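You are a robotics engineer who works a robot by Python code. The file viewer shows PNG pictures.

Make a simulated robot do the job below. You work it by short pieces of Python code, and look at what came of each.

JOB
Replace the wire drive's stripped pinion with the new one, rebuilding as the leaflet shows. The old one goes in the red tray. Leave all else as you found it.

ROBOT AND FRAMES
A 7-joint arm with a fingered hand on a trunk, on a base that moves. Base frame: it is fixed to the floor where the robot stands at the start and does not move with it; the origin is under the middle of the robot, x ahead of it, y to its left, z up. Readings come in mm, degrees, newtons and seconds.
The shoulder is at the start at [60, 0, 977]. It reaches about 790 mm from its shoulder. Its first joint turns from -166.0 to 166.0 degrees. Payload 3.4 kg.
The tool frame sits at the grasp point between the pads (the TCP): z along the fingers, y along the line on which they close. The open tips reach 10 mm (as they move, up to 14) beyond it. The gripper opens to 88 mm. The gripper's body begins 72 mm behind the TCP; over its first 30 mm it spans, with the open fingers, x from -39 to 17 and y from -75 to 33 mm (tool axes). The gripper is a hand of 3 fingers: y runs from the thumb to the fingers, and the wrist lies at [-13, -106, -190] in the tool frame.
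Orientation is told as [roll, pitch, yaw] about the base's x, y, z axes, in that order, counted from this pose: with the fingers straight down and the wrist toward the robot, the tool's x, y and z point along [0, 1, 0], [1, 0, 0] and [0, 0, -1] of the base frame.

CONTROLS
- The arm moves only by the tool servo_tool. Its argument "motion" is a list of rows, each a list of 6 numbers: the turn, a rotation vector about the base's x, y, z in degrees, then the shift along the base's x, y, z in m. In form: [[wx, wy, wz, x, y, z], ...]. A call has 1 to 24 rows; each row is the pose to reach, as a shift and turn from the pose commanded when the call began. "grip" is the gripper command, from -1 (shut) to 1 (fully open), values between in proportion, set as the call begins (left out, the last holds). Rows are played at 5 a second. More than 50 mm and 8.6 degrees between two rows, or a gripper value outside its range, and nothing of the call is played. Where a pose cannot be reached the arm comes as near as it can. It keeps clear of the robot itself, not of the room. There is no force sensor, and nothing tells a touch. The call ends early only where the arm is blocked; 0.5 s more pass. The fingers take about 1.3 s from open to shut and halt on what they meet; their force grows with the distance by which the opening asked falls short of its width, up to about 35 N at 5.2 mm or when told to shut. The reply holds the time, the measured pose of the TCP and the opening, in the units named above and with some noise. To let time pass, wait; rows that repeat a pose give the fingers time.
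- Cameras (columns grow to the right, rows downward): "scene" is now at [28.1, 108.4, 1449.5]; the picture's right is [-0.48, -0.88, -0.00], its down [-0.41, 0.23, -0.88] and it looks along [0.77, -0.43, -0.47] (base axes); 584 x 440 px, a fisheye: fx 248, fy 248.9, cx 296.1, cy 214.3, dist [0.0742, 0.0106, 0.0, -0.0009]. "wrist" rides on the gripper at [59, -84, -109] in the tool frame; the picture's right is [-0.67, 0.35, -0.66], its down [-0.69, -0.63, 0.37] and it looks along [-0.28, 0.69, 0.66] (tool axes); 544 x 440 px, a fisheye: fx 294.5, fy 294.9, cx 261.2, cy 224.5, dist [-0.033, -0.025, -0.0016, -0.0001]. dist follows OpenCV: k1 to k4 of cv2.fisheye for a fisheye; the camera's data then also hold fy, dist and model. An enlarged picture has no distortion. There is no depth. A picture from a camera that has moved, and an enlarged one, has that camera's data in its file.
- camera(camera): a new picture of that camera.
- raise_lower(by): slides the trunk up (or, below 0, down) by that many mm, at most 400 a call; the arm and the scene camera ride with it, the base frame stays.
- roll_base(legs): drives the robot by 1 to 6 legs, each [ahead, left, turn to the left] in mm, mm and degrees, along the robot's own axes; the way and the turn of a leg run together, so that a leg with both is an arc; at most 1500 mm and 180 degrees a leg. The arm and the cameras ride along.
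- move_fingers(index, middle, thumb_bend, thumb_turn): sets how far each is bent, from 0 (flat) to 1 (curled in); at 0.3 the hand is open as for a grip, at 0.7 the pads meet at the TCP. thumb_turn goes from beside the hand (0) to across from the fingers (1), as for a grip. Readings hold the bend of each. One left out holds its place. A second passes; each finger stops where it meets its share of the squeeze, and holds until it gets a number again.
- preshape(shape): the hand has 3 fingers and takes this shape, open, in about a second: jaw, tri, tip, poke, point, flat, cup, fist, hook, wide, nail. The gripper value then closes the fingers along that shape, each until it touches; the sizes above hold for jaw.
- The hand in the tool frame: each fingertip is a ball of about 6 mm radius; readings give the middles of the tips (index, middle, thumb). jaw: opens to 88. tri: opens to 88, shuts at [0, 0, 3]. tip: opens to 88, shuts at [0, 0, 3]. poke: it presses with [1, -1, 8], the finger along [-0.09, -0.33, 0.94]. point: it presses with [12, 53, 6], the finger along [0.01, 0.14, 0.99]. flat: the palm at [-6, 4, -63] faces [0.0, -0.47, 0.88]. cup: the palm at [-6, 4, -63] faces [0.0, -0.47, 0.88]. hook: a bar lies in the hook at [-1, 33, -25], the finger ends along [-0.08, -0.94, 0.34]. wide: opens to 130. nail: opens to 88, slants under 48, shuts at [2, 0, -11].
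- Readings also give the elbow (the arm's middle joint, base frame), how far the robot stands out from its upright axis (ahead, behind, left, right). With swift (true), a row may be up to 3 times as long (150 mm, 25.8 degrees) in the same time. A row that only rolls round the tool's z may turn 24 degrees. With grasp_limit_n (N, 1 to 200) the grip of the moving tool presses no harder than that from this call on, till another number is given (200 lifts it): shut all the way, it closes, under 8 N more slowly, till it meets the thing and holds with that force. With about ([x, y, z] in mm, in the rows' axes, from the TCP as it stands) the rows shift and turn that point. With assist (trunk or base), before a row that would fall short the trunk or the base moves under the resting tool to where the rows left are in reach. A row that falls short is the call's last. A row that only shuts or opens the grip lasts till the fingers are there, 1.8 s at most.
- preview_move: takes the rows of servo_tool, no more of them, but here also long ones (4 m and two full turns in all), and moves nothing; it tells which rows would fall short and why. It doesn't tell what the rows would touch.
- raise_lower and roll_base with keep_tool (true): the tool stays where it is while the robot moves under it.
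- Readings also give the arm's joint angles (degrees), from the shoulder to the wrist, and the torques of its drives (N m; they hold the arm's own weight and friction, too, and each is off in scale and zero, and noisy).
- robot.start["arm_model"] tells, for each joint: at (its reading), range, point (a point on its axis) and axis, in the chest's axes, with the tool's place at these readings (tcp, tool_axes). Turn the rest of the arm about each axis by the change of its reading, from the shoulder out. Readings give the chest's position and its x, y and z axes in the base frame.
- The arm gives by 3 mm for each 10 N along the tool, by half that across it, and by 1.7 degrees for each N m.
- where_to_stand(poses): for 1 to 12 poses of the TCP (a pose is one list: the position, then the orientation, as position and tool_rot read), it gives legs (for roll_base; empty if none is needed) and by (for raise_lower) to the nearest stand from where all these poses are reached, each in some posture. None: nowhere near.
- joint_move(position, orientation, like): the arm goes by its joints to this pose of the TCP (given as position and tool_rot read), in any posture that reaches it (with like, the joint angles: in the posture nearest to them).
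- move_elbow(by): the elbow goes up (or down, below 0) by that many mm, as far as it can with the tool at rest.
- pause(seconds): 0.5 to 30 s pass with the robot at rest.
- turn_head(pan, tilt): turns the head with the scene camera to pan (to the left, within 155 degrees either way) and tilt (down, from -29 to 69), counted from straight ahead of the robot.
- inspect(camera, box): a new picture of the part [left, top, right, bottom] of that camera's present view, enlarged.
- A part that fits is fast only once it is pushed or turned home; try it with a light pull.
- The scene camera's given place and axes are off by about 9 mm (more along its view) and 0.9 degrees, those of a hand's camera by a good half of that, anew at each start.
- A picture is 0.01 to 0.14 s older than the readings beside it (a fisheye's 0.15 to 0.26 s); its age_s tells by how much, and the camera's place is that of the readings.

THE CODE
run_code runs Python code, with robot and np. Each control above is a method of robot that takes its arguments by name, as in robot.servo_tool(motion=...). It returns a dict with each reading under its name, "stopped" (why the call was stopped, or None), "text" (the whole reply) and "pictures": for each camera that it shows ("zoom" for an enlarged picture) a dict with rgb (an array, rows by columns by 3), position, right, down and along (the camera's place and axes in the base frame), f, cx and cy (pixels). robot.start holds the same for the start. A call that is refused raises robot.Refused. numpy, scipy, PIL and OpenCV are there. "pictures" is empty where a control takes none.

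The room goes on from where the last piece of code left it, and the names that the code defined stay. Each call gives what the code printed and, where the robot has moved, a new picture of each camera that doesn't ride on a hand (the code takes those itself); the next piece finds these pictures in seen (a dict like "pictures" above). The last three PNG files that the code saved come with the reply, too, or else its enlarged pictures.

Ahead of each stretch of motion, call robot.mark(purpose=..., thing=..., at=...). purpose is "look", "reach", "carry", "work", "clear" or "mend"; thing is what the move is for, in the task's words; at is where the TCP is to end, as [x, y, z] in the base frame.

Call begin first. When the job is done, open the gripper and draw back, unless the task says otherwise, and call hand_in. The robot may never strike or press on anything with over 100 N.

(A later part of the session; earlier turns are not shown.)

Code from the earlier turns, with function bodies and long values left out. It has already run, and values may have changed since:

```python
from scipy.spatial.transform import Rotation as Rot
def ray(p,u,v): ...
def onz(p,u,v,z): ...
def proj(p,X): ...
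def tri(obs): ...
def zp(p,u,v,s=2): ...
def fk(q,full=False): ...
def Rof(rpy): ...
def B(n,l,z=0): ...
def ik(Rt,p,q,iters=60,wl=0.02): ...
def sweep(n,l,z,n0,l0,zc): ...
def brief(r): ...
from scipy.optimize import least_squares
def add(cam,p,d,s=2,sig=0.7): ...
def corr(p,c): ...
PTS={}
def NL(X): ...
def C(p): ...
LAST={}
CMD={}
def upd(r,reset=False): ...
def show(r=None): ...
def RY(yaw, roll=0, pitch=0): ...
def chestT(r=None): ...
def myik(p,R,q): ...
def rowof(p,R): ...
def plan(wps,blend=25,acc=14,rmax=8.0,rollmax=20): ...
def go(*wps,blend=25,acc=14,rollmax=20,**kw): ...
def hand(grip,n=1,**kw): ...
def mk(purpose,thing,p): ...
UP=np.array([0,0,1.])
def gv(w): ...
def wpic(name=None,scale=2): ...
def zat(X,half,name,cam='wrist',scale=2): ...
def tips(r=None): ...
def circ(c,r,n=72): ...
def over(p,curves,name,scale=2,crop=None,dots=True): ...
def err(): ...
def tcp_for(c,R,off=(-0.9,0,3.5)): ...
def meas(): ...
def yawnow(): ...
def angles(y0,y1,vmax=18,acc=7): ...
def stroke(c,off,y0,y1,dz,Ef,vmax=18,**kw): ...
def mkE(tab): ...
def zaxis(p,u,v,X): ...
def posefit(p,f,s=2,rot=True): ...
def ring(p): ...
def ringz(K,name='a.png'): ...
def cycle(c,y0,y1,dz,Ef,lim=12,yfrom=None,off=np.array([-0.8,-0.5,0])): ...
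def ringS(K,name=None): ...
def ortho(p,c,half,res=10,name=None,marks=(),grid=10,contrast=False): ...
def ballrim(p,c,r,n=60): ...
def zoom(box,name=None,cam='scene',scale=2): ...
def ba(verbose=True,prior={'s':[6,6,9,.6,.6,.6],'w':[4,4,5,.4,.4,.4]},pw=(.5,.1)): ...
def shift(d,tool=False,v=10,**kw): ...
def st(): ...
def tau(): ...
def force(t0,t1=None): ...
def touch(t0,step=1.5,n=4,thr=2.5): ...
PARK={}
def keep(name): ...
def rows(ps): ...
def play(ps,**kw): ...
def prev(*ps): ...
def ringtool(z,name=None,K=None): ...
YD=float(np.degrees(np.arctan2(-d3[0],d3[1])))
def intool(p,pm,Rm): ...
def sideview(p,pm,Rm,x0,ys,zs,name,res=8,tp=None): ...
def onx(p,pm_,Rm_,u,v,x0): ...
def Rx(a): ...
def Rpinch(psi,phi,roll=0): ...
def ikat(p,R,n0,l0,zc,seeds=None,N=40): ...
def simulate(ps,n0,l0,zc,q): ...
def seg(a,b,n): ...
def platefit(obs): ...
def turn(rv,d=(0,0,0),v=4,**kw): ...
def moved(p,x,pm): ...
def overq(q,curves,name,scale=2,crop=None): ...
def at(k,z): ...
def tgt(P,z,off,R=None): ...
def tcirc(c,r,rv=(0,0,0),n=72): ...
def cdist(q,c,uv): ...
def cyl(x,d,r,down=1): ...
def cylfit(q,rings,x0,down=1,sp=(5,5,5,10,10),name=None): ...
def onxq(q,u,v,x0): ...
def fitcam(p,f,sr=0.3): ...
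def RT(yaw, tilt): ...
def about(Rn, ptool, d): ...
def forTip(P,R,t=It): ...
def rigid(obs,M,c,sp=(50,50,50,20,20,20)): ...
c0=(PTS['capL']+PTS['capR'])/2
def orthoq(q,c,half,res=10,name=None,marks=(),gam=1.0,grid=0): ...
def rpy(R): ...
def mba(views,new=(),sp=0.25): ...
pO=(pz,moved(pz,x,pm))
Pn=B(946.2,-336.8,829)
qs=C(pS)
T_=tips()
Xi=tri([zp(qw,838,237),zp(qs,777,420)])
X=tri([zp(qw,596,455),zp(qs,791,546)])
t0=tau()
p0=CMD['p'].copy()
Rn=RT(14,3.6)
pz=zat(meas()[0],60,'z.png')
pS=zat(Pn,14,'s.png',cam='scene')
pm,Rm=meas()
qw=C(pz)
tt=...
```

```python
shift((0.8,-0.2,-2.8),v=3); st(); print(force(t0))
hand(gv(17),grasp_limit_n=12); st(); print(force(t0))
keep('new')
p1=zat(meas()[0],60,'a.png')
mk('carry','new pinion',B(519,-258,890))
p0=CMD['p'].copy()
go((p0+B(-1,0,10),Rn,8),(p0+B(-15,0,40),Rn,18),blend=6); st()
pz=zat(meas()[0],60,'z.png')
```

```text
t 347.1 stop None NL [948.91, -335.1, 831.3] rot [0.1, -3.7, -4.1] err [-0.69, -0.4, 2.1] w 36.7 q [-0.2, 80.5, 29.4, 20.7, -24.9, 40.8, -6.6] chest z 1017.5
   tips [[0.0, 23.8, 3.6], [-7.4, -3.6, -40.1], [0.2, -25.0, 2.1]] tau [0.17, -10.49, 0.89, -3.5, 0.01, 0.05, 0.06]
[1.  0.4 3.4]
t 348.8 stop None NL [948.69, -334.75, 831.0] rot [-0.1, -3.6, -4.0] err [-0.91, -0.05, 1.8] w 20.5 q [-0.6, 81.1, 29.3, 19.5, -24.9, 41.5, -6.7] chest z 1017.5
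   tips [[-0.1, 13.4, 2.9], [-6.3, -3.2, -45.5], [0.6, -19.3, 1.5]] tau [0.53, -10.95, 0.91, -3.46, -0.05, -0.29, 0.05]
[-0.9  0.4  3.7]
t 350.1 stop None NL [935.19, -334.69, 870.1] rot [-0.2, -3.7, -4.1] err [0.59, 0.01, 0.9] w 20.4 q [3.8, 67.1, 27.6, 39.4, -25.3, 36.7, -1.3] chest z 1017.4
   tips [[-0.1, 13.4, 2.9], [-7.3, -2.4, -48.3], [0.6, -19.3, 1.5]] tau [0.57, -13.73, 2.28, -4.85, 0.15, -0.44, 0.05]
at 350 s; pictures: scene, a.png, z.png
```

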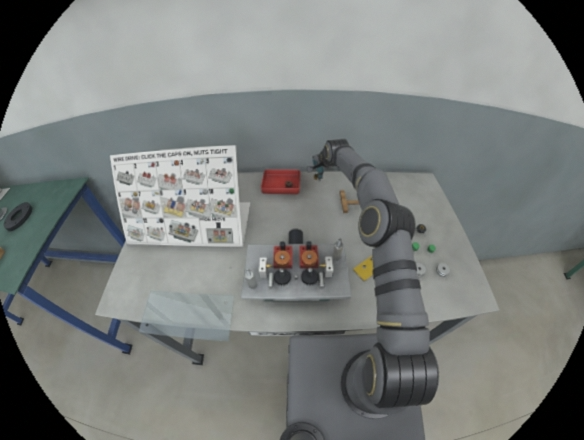

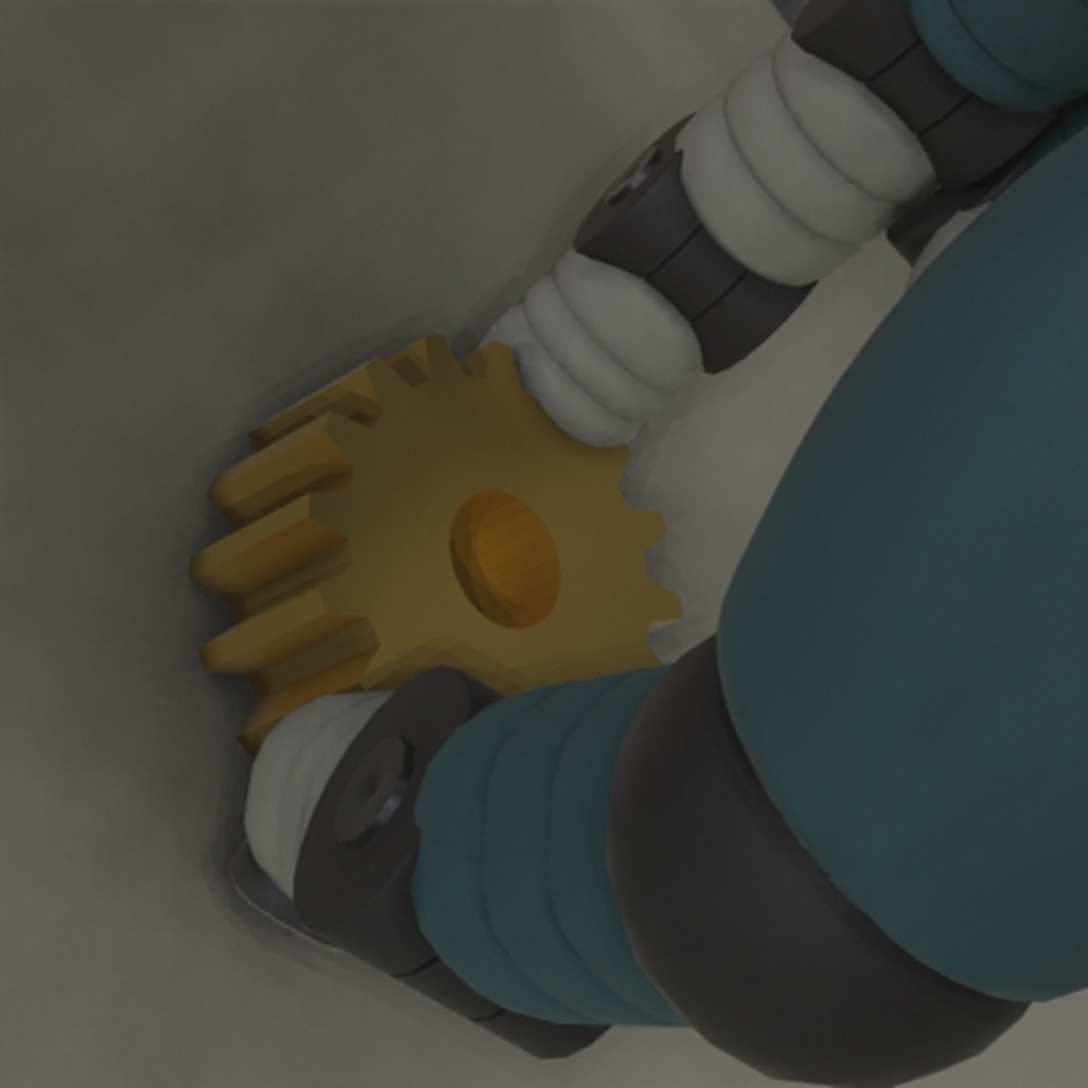

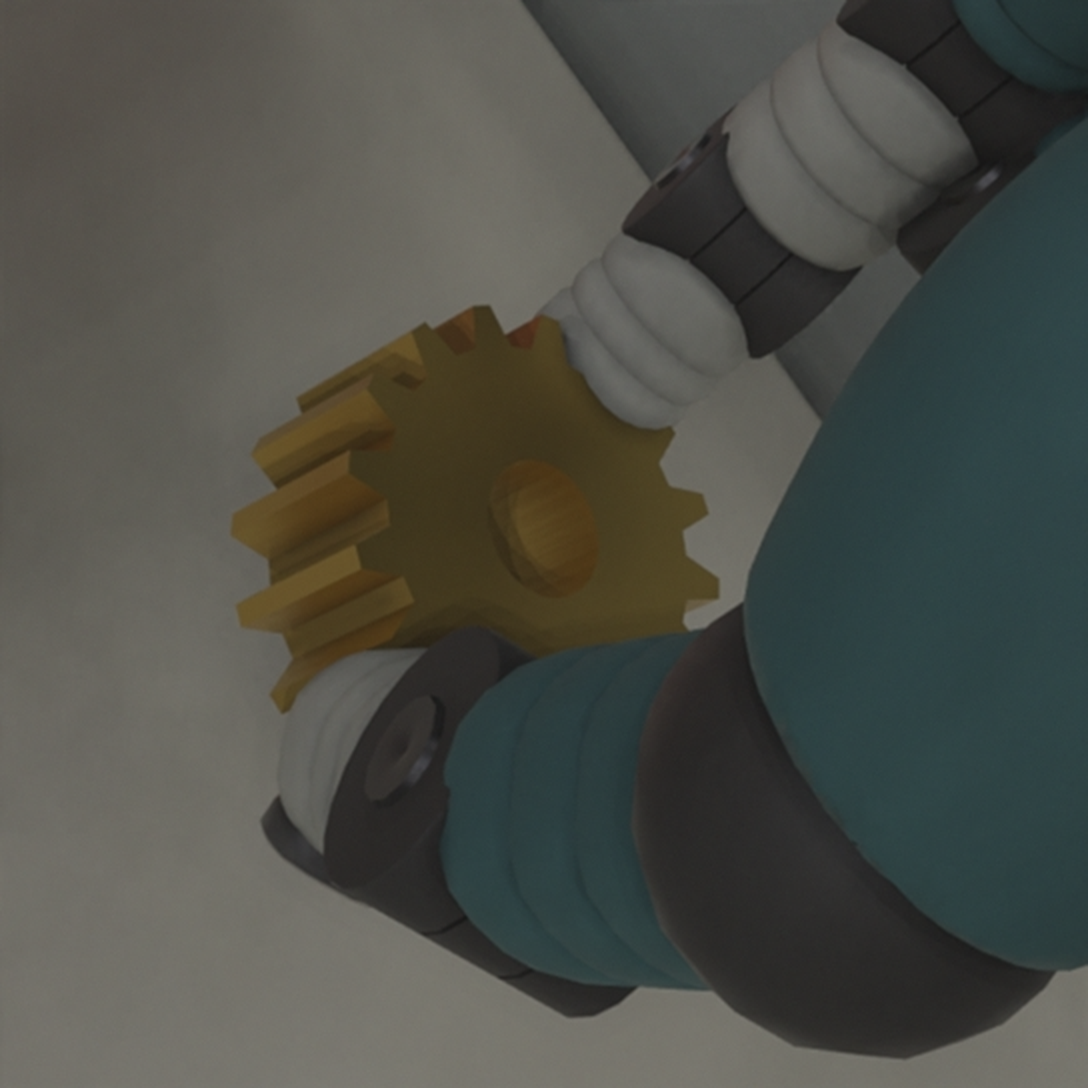

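```python
P=np.array([onz(*zp(qw,u,v),830.3) for u,v in tt[:11]]); s=least_squares(lambda c:np.linalg.norm(P[:,:2]-c[:2],axis=1)-c[2],np.r_[P[:,:2].mean(0),14])
an=np.sort(np.degrees(np.arctan2(P[:,1]-s.x[1],P[:,0]-s.x[0]))%360); print(np.round(np.diff(an),1))
pm,Rm=meas(); qT=intool(pz,pm,Rm)
def gearfit(q,top,bot,bore,x0,N=18,r=14.36,H=12.2,down=1):
    def pts(x,idx,d):
        a=np.radians(x[5]+np.array(idx)*360/N); L=np.stack([r*np.cos(a),r*np.sin(a),0*a+d*down],1)
        return x[:3]+L@Rot.from_rotvec(np.radians([x[3],x[4],0])).as_matrix().T
    def res(x,sg):
        o=[(proj(q,pts(x,[sg*k for k in top],0))*2+.5-np.array(list(top.values()))).ravel()]
        if bot: o.append((proj(q,pts(x,[sg*k for k in bot],H))*2+.5-np.array(list(bot.values()))).ravel())
        if bore: o.append((proj(q,x[:3])*2+.5-np.array(bore)).ravel())
        return np.concatenate(o)
    best=min((least_squares(res,np.r_[x0,0,0,ph],args=(sg,)) for sg in (1,-1) for ph in range(0,360,60)),key=lambda s:s.cost)
    x=best.x; sd=2*np.sqrt(np.diag(np.linalg.pinv(best.jac.T@best.jac)))
    ax=Rot.from_rotvec(np.radians([x[3],x[4],0])).as_matrix()[:,2]*down
    print('top centre',np.round(x[:3],2).tolist(),'tilt',np.round(x[3:5],2).tolist(),'sd',np.round(sd,2).tolist(),'res',np.round(best.fun).tolist())
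    return x[:3],ax
top={0:(351,463),1:(372,381),2:(421,326),3:(483,307),4:(550,318),7:(705,502),8:(718,588),-1:(359,558)}
bot={0:(233,523),1:(254,452),2:(300,405),-1:(239,617),-2:(277,703)}
for N in (17,18): cN,aN=gearfit(qT,top,bot,(545,528),np.array([0,-2,1]),N=N)
```

```text
[ 22.8  21.8  21.8  22.1  22.7 136.8  21.4  22.9  22.8  22.5]
top centre [1.67, -4.87, -3.67] tilt [4.47, 0.22] sd [0.13, 0.24, 0.34, 0.34, 0.3, 0.21] res [4.0, -4.0, 6.0, 3.0, 2.0, 8.0, -1.0, 7.0, -2.0, 6.0, -1.0, -9.0, 7.0, -14.0, 0.0, -9.0, -2.0, 4.0, 1.0, 2.0, 2.0, -0.0, -6.0, -3.0, -14.0, -2.0, 6.0, 13.0]
top centre [2.29, -7.22, -6.37] tilt [4.98, 0.39] sd [0.13, 0.24, 0.34, 0.33, 0.3, 0.21] res [7.0, -7.0, 10.0, 5.0, 6.0, 13.0, 1.0, 13.0, -4.0, 10.0, -2.0, -18.0, 11.0, -27.0, -1.0, -16.0, -3.0, 4.0, 2.0, 6.0, 1.0, 7.0, -12.0, -7.0, -26.0, -7.0, 11.0, 24.0]
at 350 s; pictures: none, as the robot has not moved
```

```python
cN,aN=gearfit(qT,top,bot,(545,528),np.array([0,-2,1]),N=16)
mk('carry','new pinion',B(519,-258,890))
Rq=RT(YD,3.6)
go((B(880,-320,950),RT(11,3.6),40),(B(670,-222,1000),Rq,45),blend=30); st()
r=robot.roll_base(legs=[[-76,-40,0]]); upd(r,True); st()
print(NL(np.array(LAST['chest position'])),LAST['robot x, y, heading'],'elbow',NL(np.array(LAST['elbow'])))
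pz=zat(meas()[0],60,'z.png')
pw=zat(B(525,-258,895),75,'w.png')
```

```text
top centre [0.98, -2.2, -0.58] tilt [3.84, -0.29] sd [0.14, 0.25, 0.35, 0.35, 0.31, 0.22] res [-0.0, -2.0, -0.0, 0.0, -3.0, 2.0, -2.0, 0.0, -1.0, 2.0, -0.0, 2.0, 1.0, -0.0, 2.0, -2.0, -1.0, 4.0, 1.0, -2.0, 2.0, -8.0, 1.0, 1.0, 0.0, 2.0, -0.0, 0.0]
t 352.8 stop None NL [668.55, -221.8, 998.4] rot [0.0, -3.7, -17.5] err [-1.45, 0.2, -1.6] w 20.4 q [-11.6, 2.6, 23.1, 111.1, -38.3, 37.1, 58.2] chest z 1016.7
   tips [[-0.1, 13.4, 2.9], [-7.3, -2.4, -48.3], [0.6, -19.3, 1.5]] tau [0.08, -5.49, 0.43, -5.58, -0.17, -0.24, 0.05]
t 354.1 stop None NL [591.27, -262.31, 999.6] rot [-0.1, -3.6, -17.5] err [0.0, 0.0, 0.0] w 20.4 q [-11.6, 2.7, 23.2, 111.0, -38.1, 37.1, 58.1] chest z 1016.8
   tips [[-0.1, 13.4, 2.9], [-7.3, -2.4, -48.3], [0.6, -19.3, 1.5]] tau [0.43, -5.71, 0.11, -5.19, -0.24, -0.33, 0.09]
[ 128.3 -467.2 1016.8] [-23.6, -484.3, -18.8] elbow [ 225.5 -445.9 1276.3]
at 354 s; pictures: scene, z.png, w.png
```

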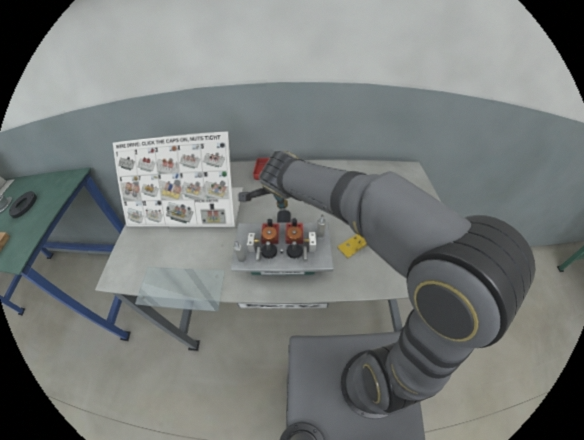

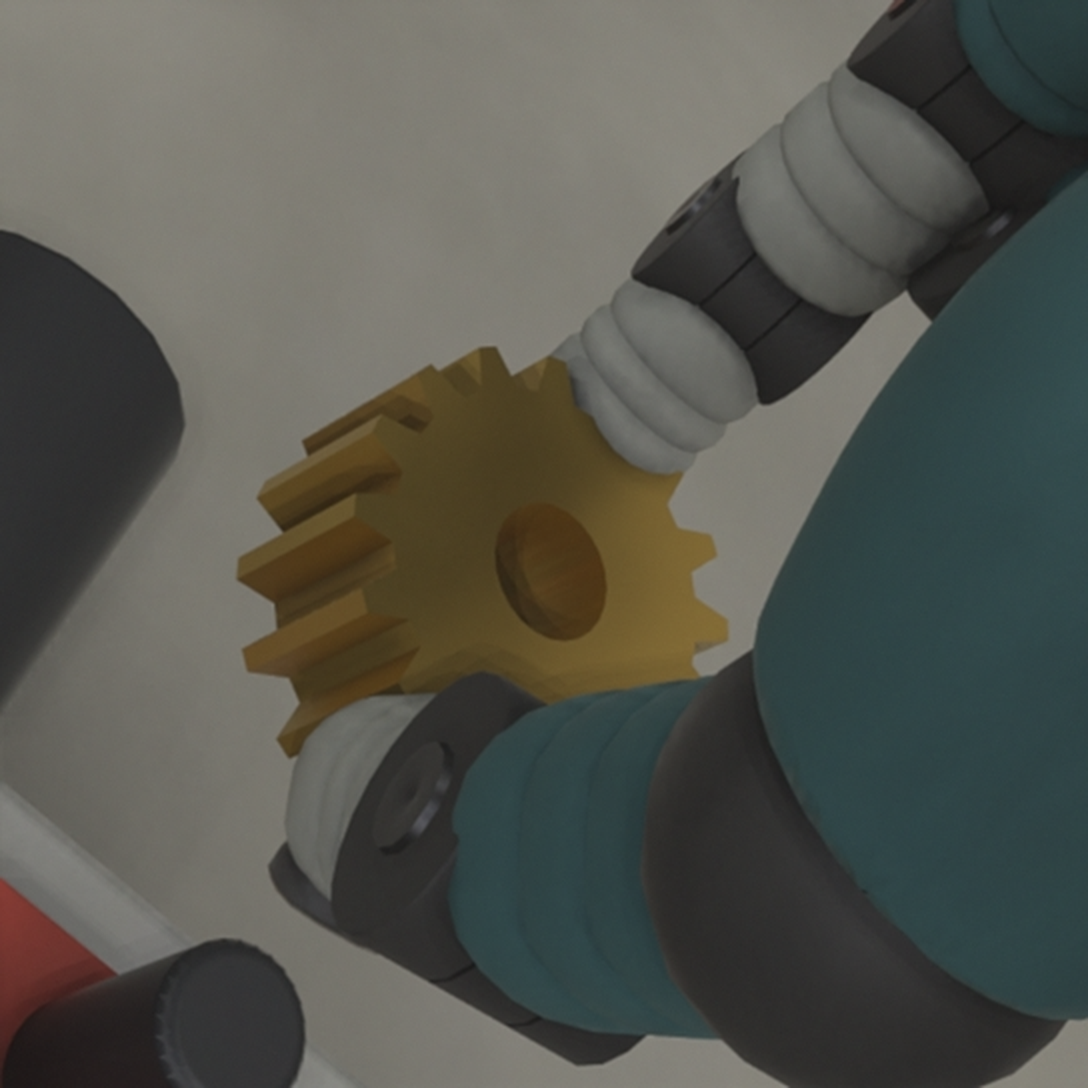

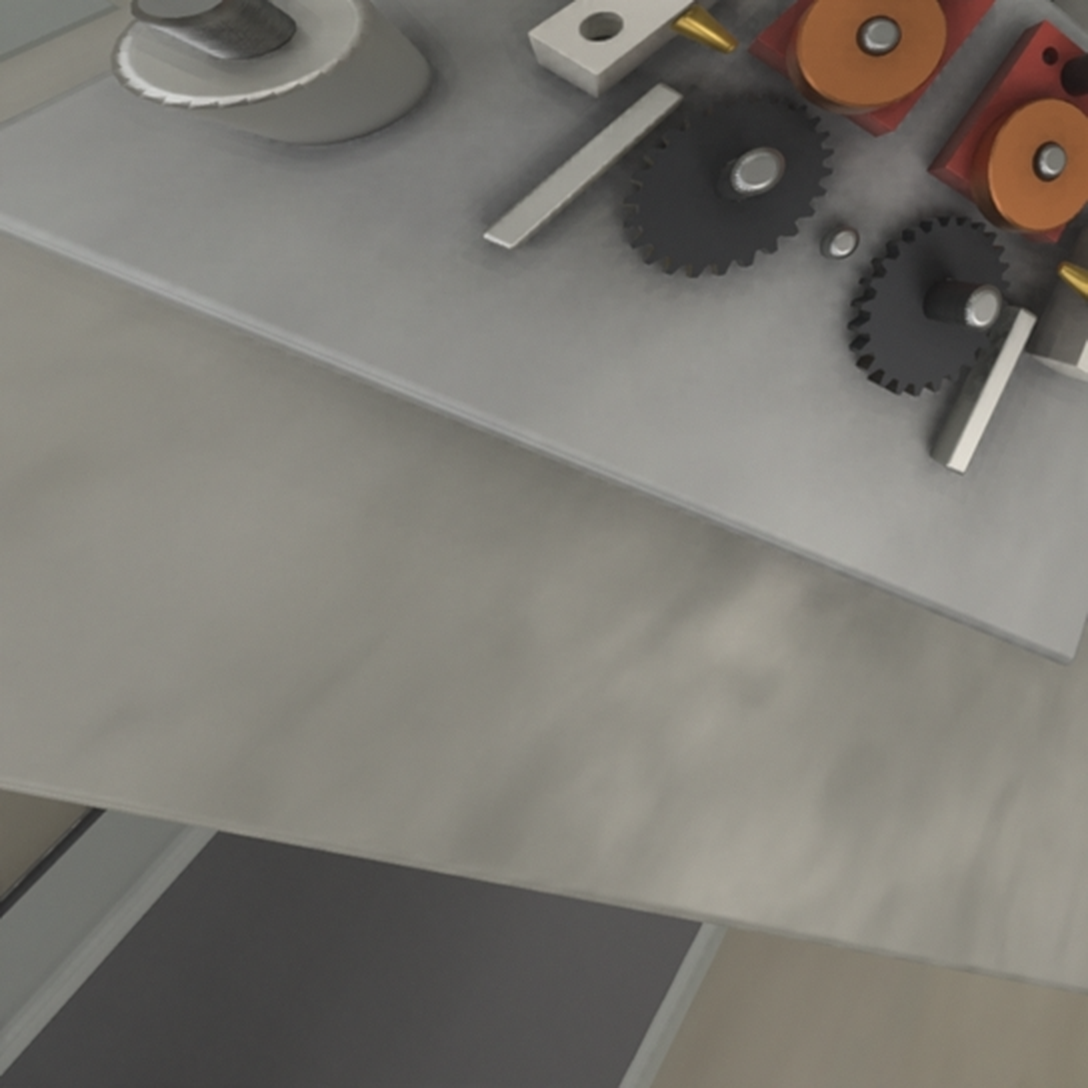

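```python
x=posefit(pw,{'wL1':(600,27),'pL':(880,35),'pR':(1053,158),'shL':(758,169),'shR':(985,304),'pp':(843,241),'rRL':(1050,55),'railLBL':(661,84),'railLBR':(684,96),'railRFR':(965,470),'railRBR':(1036,315)})
OFF=x[:3].copy()
Hn=np.r_[PTS['pp'][:2],921]-Rq@cN-OFF
go((Hn+B(8,0,50),Rq,35),(Hn,Rq,16),blend=25); st()
pz=zat(meas()[0],60,'z.png')
pw=zat(B(523,-255,900),115,'w.png')
```

```text
true-reading [3.38, 0.17, -1.21] [0.45, 0.21, 0.09] res [1.5, -0.9, 0.3, -0.3, -0.0, 0.8, 0.9, -0.5, -0.9, 0.6, 0.9, 0.3, 0.4, -0.1, -1.4, 0.2, -2.2, 0.9, 0.1, -1.6, 0.4, 0.8]
t 357.0 stop None NL [518.2, -257.93, 922.0] rot [-0.1, -3.6, -17.5] err [0.63, 1.08, 0.24] w 20.5 q [-13.7, -1.4, 29.1, 131.1, -56.9, 30.2, 87.3] chest z 1016.7
   tips [[1.5, 12.9, 3.1], [-7.3, -2.4, -48.3], [0.6, -19.3, 1.5]] tau [0.71, -3.82, -0.14, -5.09, -0.32, -0.1, 0.1]
at 357 s; pictures: scene, z.png, w.png
```

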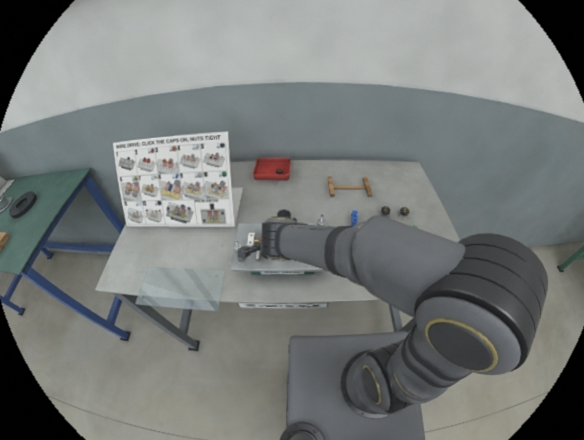

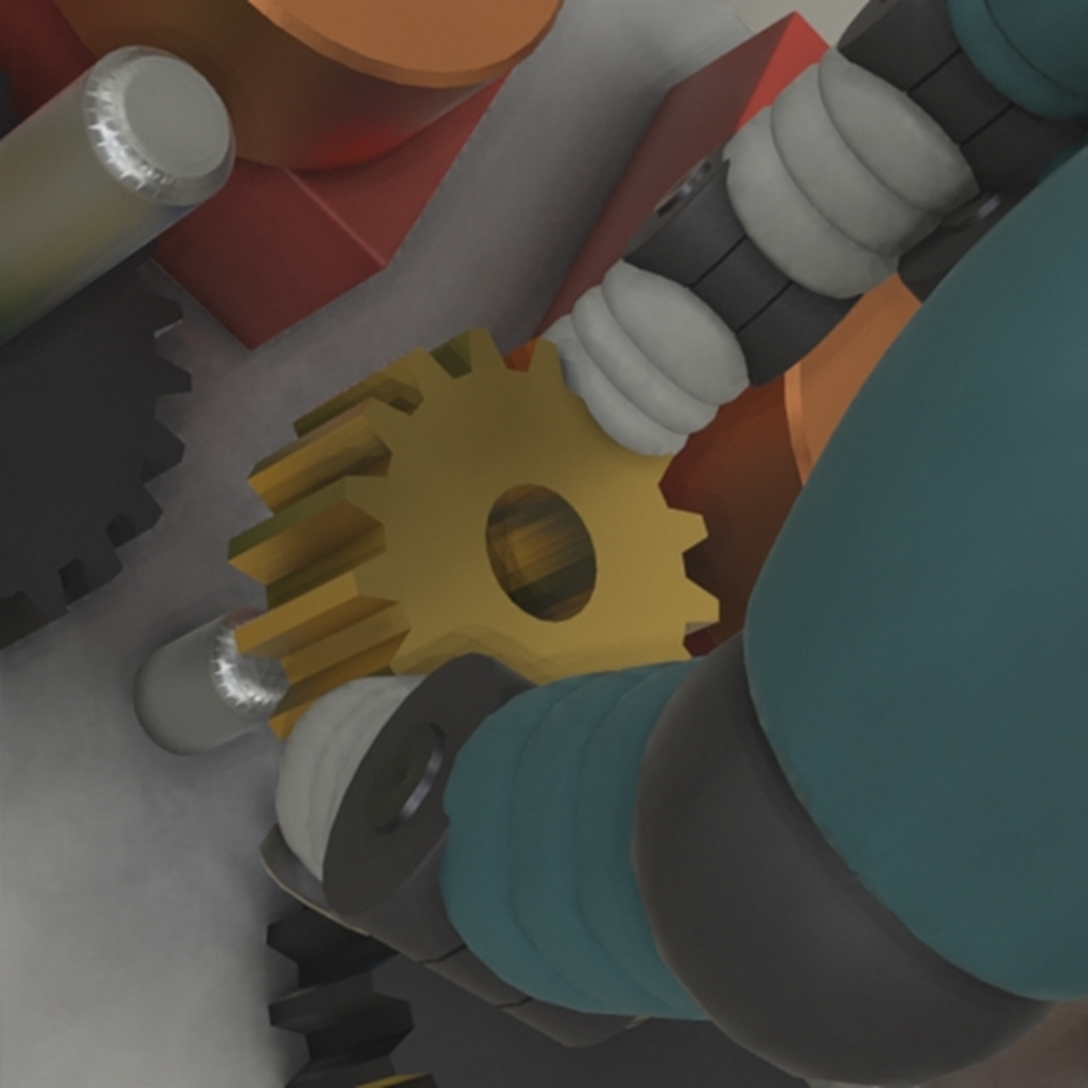

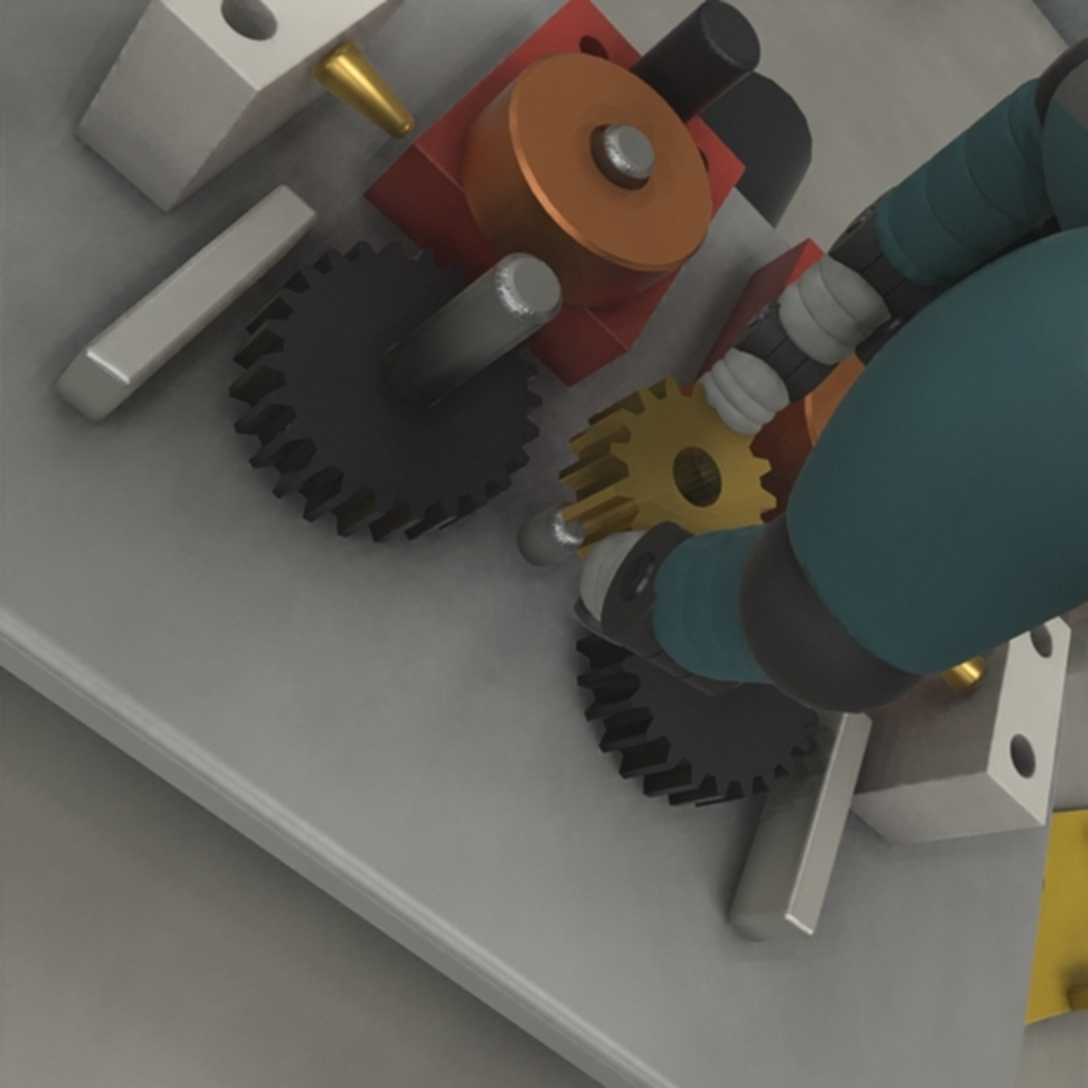

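```python
pm,Rm=meas(); qT=intool(pz,pm,Rm)
top={0:(346,486),1:(367,404),2:(421,350),3:(477,330),4:(544,341),7:(704,524),8:(719,611),-1:(356,581)}
bot={0:(229,550),1:(250,478),2:(296,428),-1:(236,642),-2:(273,728)}
cN,aN=gearfit(qT,top,bot,(541,552),np.array([0,-2,1]),N=16)
dist=np.linalg.norm(cN-qT['position'])
fw={'wL1':(249,17),'pL':(632,149),'shL':(534,283),'wR1':(1022,755),'wR2':(1041,640),'railLBL':(281,184),'railLBR':(317,217),'railRFR':(812,930),'railRBR':(872,722),'wRFL':(988,772),'redLFRb':(571,387),'redLFLb':(364,194)}
x=posefit(pw,fw); qW=moved(pw,x,pm)
def along(q,u,v,dist):
    o,d=ray(*zp(q,u,v)); return o+d/np.linalg.norm(d)*dist
X=along(qW,697,476.5,dist); ax=Rot.from_rotvec(np.radians(x[3:])).as_matrix()@Rm@aN
print('top centre',NL(X),'axis',np.round(NL(ax*100),1),'bottom',NL(X+12.2*ax),'pin',NL(PTS['pp']),NL(c0))
overq(qW,[circ(at('pp',890.1),2.2),circ(at('pp',888.5),3.5),circ(at('pp',878.5),3.5)],'w.png',crop=(450,400,800,650)).resize((1050,750)).save('w.png')
```

```text
top centre [-0.45, -1.56, 1.14] tilt [4.06, -0.73] sd [0.13, 0.25, 0.35, 0.34, 0.31, 0.22] res [1.0, -1.0, 0.0, 1.0, -7.0, 1.0, -1.0, 0.0, 2.0, 1.0, -1.0, 3.0, -1.0, -0.0, 1.0, -2.0, -0.0, 3.0, 1.0, -3.0, 2.0, -6.0, 0.0, 1.0, 2.0, 3.0, 1.0, -1.0]
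true-reading [-0.76, 0.25, 0.32] [0.09, 0.04, 0.02] res [0.4, -0.5, -0.5, 0.6, -0.1, 1.0, 0.8, 0.2, 0.4, -0.9, 0.7, 0.1, -0.4, -1.3, -0.3, 0.5, -0.2, -0.2, -0.4, -0.3, -0.2, 0.3, -0.2, 0.4]
top centre [ 515.9 -258.1  921. ] axis [  -0.8   -1.3 -100. ] bottom [ 515.8 -258.2  908.8] pin [ 518.7 -257.9  890.1] [ 519.  -258.   928.7]
at 357 s; pictures: w.png
```

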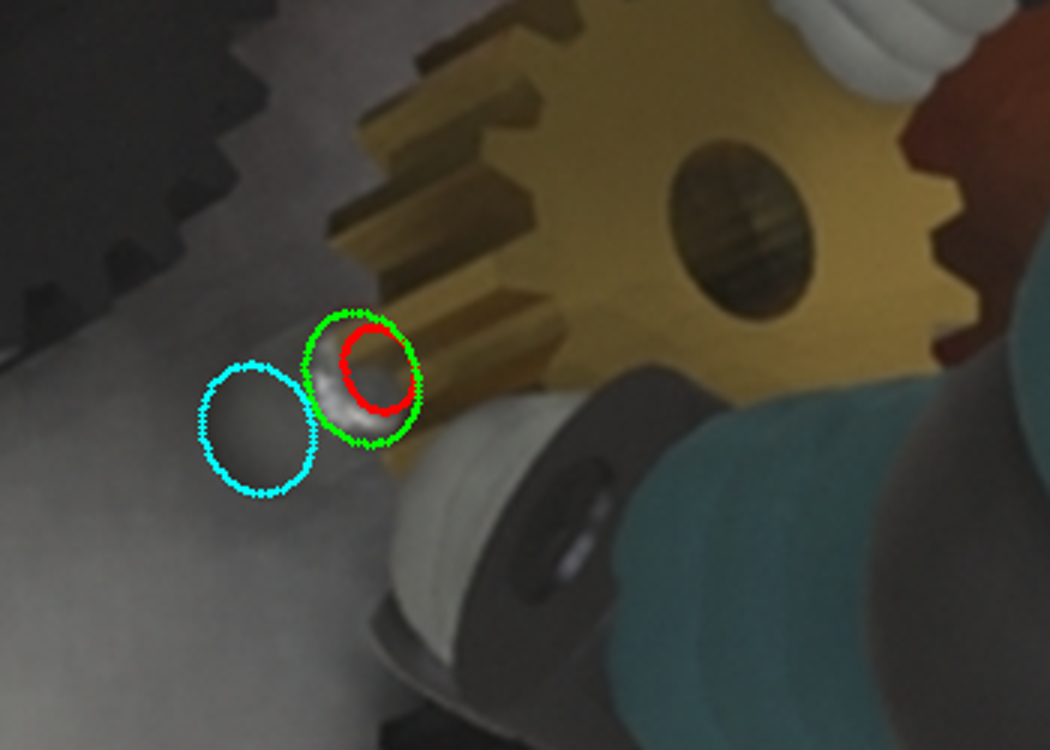

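```python
p0=CMD['p'].copy()
go((p0+B(3,0.25,-7),Rq,7),(p0+B(3,0.25,-15.5),Rq,5),blend=2); st()
pw=zat(B(523,-255,900),115,'w.png')
```

```text
t 358.4 stop None NL [520.6, -258.83, 905.3] rot [-0.1, -3.6, -17.5] err [0.03, -0.06, -0.96] w 20.5 q [-13.7, 1.4, 29.0, 131.8, -63.5, 29.4, 93.7] chest z 1016.7
   tips [[1.1, 13.6, 2.8], [-7.3, -2.4, -48.3], [0.6, -19.2, 2.0]] tau [0.33, -4.86, 0.14, -4.35, -0.28, -0.04, 0.12]
at 358 s; pictures: scene, w.png
```

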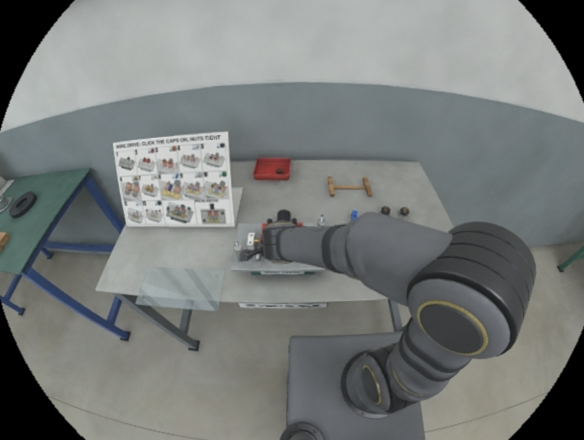

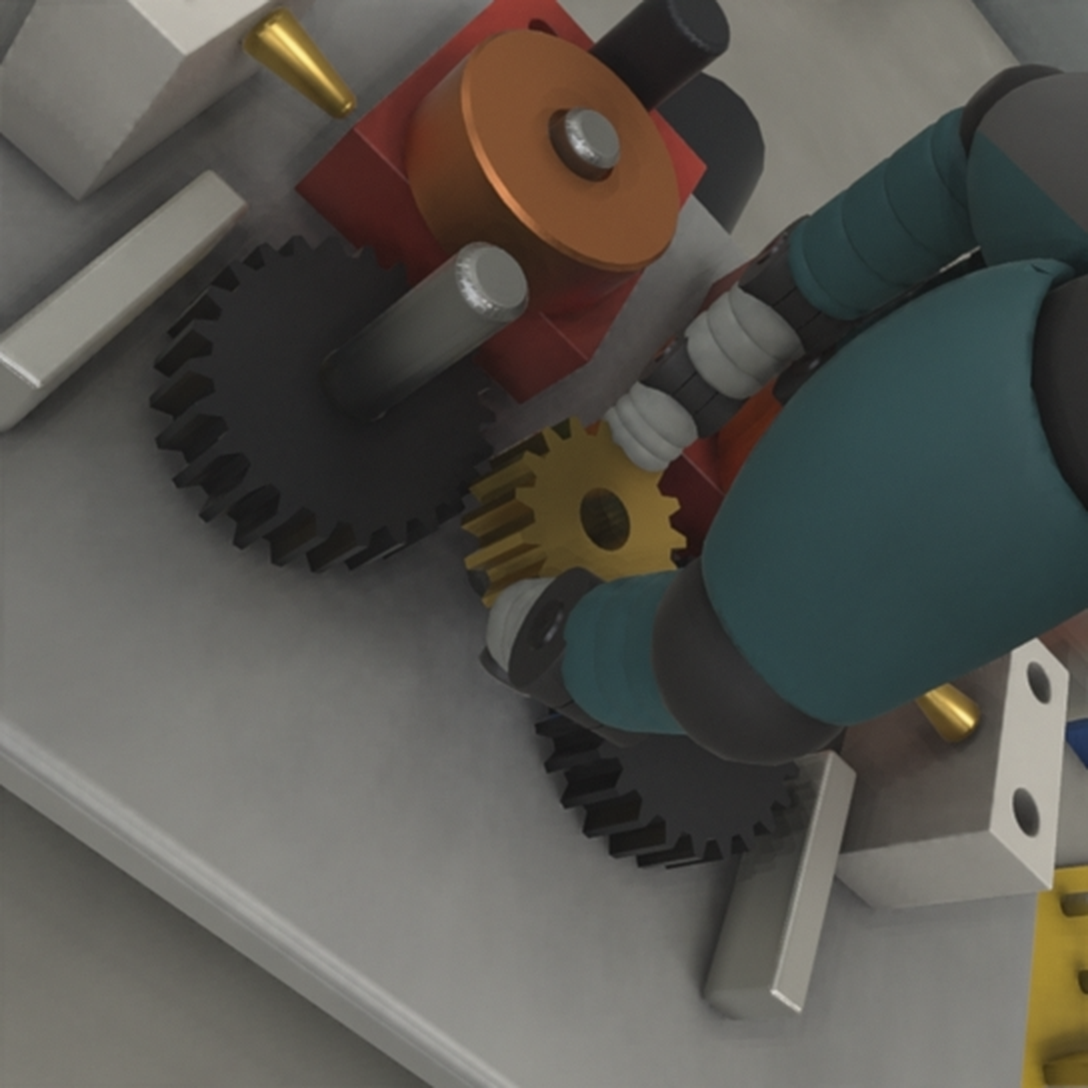

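```python
pm,Rm=meas()
fw={'pL':(596,137),'shL':(498,278),'wR1':(1027,811),'wR2':(1039,682),'railLBL':(209,169),'railLBR':(248,205),'railRFR':(800,1008),'railRBR':(856,772),'wRFL':(991,831),'redLFRb':(520,403),'redLFLb':(295,188)}
x=posefit(pw,fw); qW=moved(pw,x,pm)
X=along(qW,605.5,519.5,dist); print('top centre',NL(X),'bottom',NL(X+12.2*ax),'pin',NL(PTS['pp']))
```

```text
true-reading [0.98, -0.66, 0.26] [0.07, 0.02, -0.06] res [-0.6, -0.1, 0.4, 0.4, 0.1, 0.1, 0.4, -0.2, 0.2, 0.0, -0.4, -0.7, -0.2, -0.1, -0.2, 0.9, -0.4, -0.8, 1.0, 0.6, -0.1, -0.0]
top centre [ 519.2 -258.2  904.8] bottom [ 519.  -258.3  892.6] pin [ 518.7 -257.9  890.1]
at 358 s; pictures: none, as the robot has not moved
```

```python
t0=tau(); mk('work','new pinion',CMD['p']-UP*14.5)
shift((0,0.2,-6.5),v=3); st(); F=force(t0); print(F)
if F[2]<3:
    shift((0,0,-6.5),v=3); st(); print(force(t0))
pw=zat(B(520,-258,890),70,'w.png')
```

```text
t 359.4 stop None NL [520.47, -258.13, 900.8] rot [-0.1, -3.6, -17.5] err [-0.1, 0.44, 1.04] w 20.4 q [-13.8, 2.3, 28.9, 132.2, -66.0, 29.2, 96.2] chest z 1016.8
   tips [[1.1, 13.6, 2.8], [-7.3, -2.4, -48.3], [1.3, -17.7, 2.2]] tau [0.24, -3.78, 0.12, -4.04, -0.22, 0.02, 0.1]
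[-0.6 -0.1  2.1]
t 360.3 stop None NL [521.8, -259.27, 895.1] rot [0.0, -3.6, -17.4] err [1.23, -0.7, 1.84] w 20.4 q [-13.9, 3.4, 28.7, 132.4, -68.5, 29.0, 98.5] chest z 1016.7
   tips [[1.1, 13.6, 2.8], [-7.3, -2.4, -48.3], [1.3, -17.7, 2.2]] tau [0.3, -4.32, -0.09, -4.19, -0.31, 0.12, 0.1]
[-0.5  0.4  0.9]
at 360 s; pictures: scene, w.png
```

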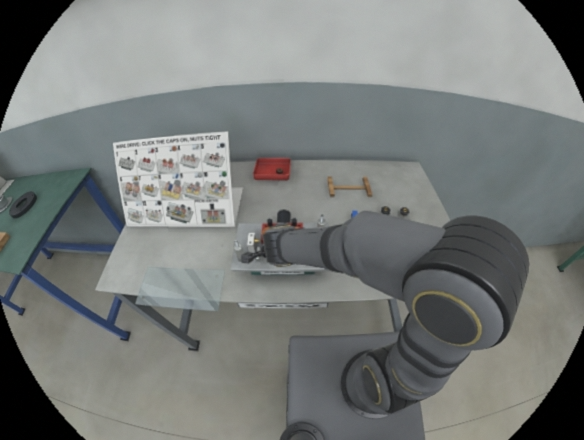

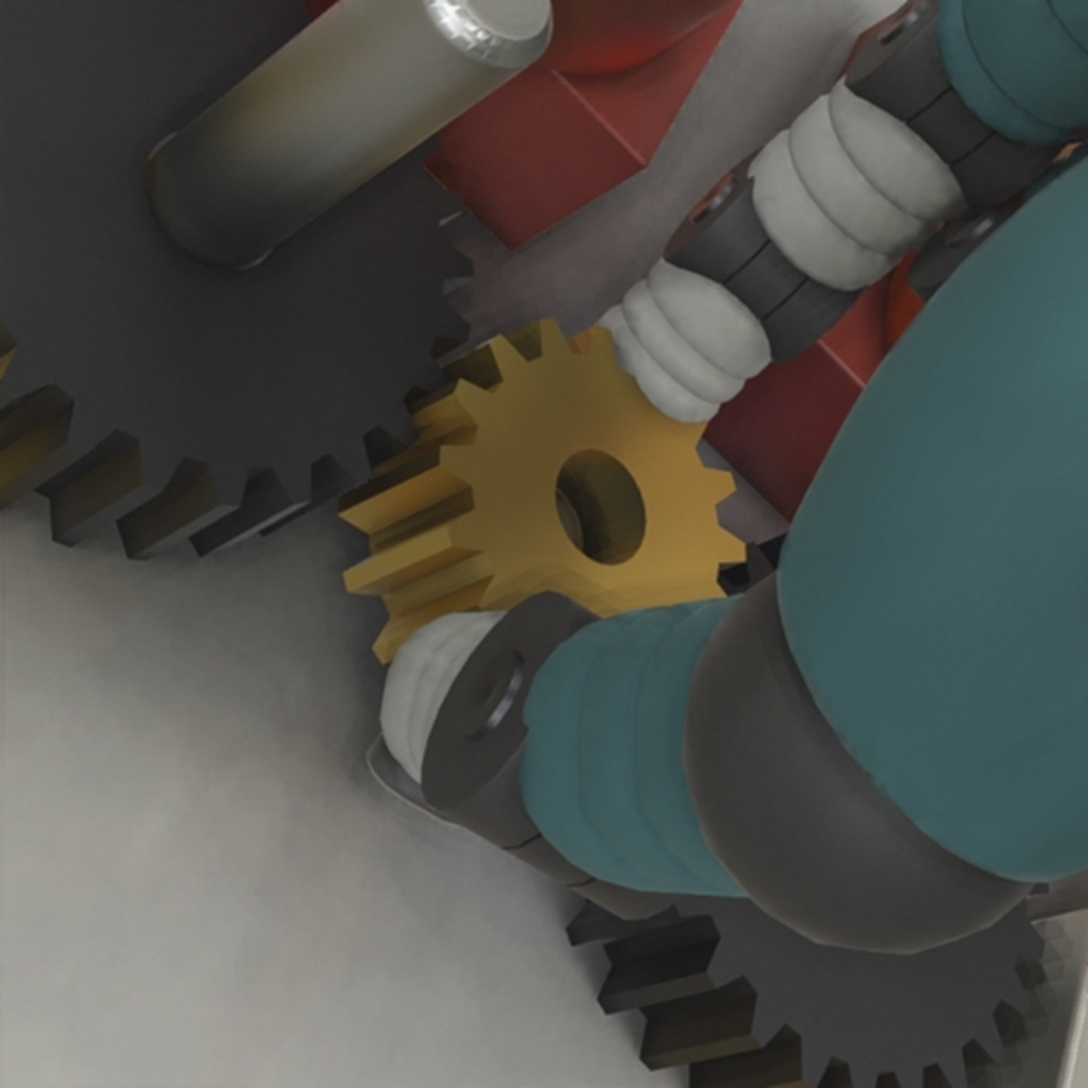

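```python
shift((0,0,-2.2),v=3); print(force(t0),NL(LAST['position']))
touch(t0,1.2,3,2.8)
mk('clear','new pinion',CMD['p']+UP*70)
play([(CMD['p']+UP*0.8,CMD['R'])],grip=gv(33)); hand(gv(33)); st()
p1=zat(B(520,-258,890),70,'a.png')
go((CMD['p']+UP*25,Rq,12),(CMD['p']+UP*55,Rq,25),blend=5); st()
pw=zat(B(520,-258,890),70,'w.png')
```

```text
[0.  0.6 1. ] [ 520.5 -259.8  892.1]
   z 891.2 NL [ 522. -259.] err [ 1.4 -0.4  1.3] F [-1.7  0.4  2.9] 20.4
t 363.2 stop None NL [521.61, -259.97, 891.0] rot [0.0, -3.5, -17.5] err [1.04, -1.4, 0.34] w 33.5 q [-14.1, 4.0, 28.7, 132.4, -69.4, 29.0, 99.6] chest z 1016.8
   tips [[0.0, 22.1, 3.9], [-6.5, -2.7, -40.6], [0.0, -24.7, 2.8]] tau [0.56, -3.38, 0.14, -3.21, -0.07, 0.1, 0.04]
t 364.8 stop None NL [522.43, -260.54, 945.9] rot [0.0, -3.4, -17.5] err [1.86, -1.97, 0.24] w 32.8 q [-13.7, -4.5, 27.9, 128.9, -48.1, 31.7, 77.5] chest z 1016.7
   tips [[0.0, 22.1, 3.9], [-6.5, -2.7, -40.6], [0.3, -23.7, 3.1]] tau [0.25, -3.39, 0.0, -5.12, -0.13, -0.04, 0.04]
at 365 s; pictures: scene, a.png, w.png
```

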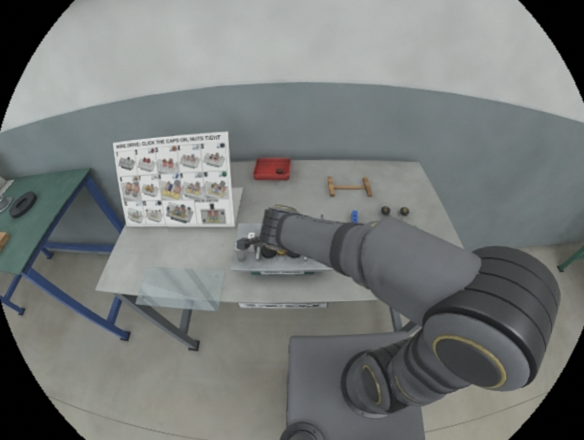

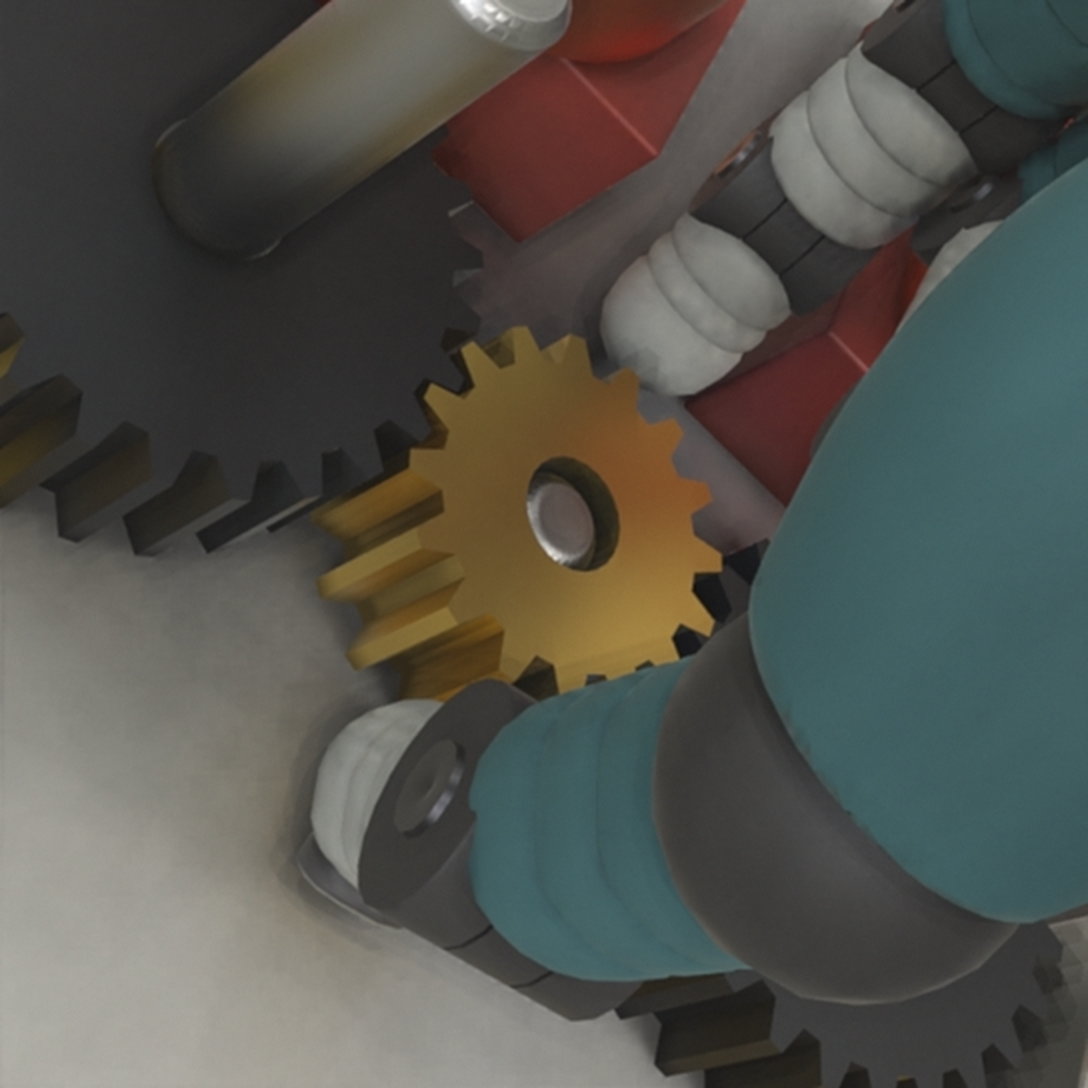

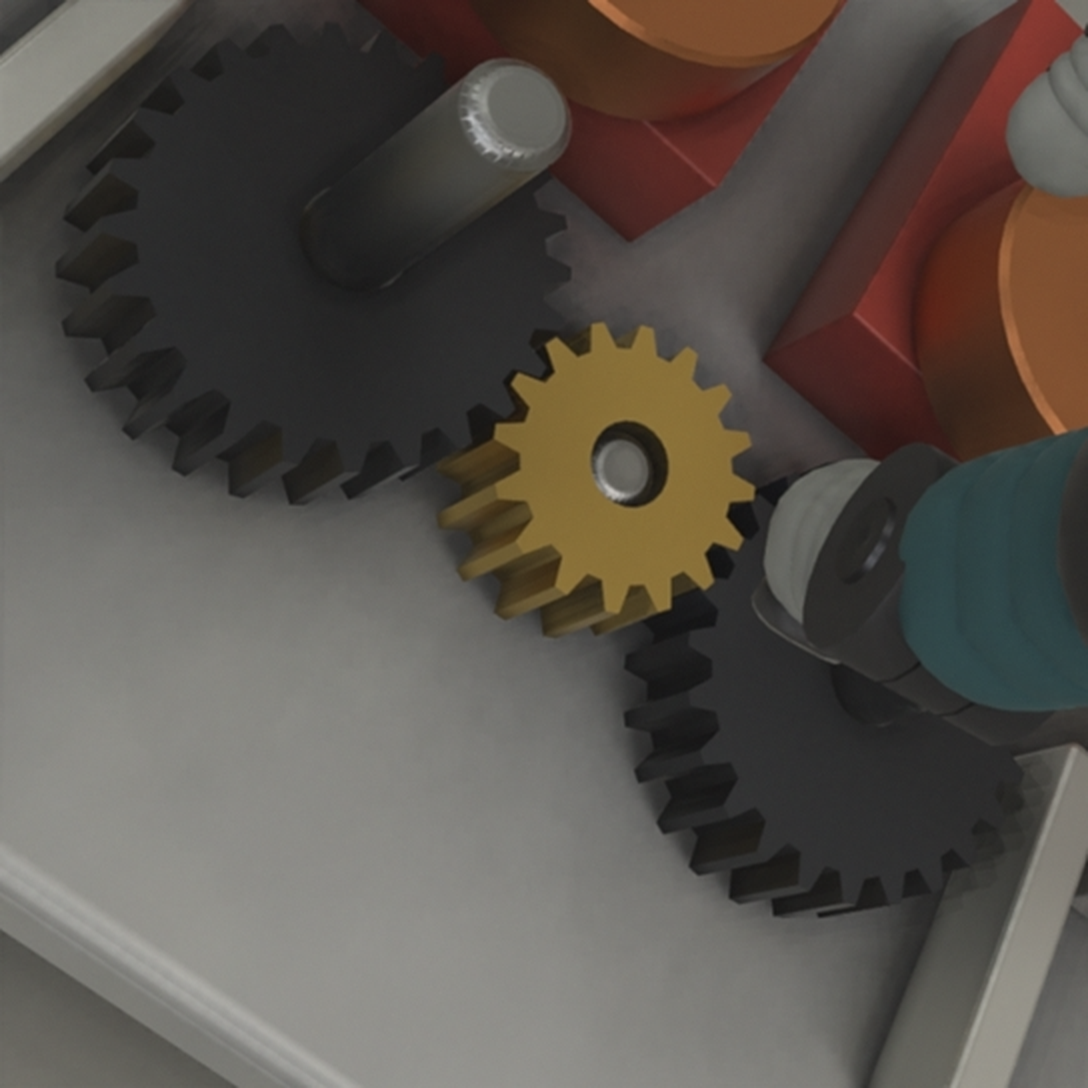

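```python
Rp=RT(30,11.5); Gy=PARK['yel']['p'].copy()
mk('reach','yellow plate',Gy)
play(plan([(CMD['p']+B(5,0,35),Rq,25)],25,14))
r=robot.preshape(shape='jaw'); upd(r)
e=err()
go((B(555,-420,995),RT(20,9),45),(B(570,-499,920),Rp,45),(Gy+UP*17,Rp,20),blend=30,grip=gv(11)); st()
pz=zat(Gy,120,'z.png')
pS=zat(Gy,22,'s.png',cam='scene')
```

```text
t 369.8 stop None NL [571.76, -501.11, 850.6] rot [0.1, -11.6, 11.5] err [-0.16, -0.47, -0.3] w 12.3 q [-87.4, -44.7, -104.5, 133.7, -8.2, 5.6, -55.6] chest z 1015.5
   tips [[5.6, 11.7, 2.5], [-8.4, 10.5, 2.4], [-0.8, -12.3, 2.3]] tau [0.08, 5.79, 3.74, -2.73, 0.04, -0.36, 0.08]
at 370 s; pictures: scene, z.png, s.png
```

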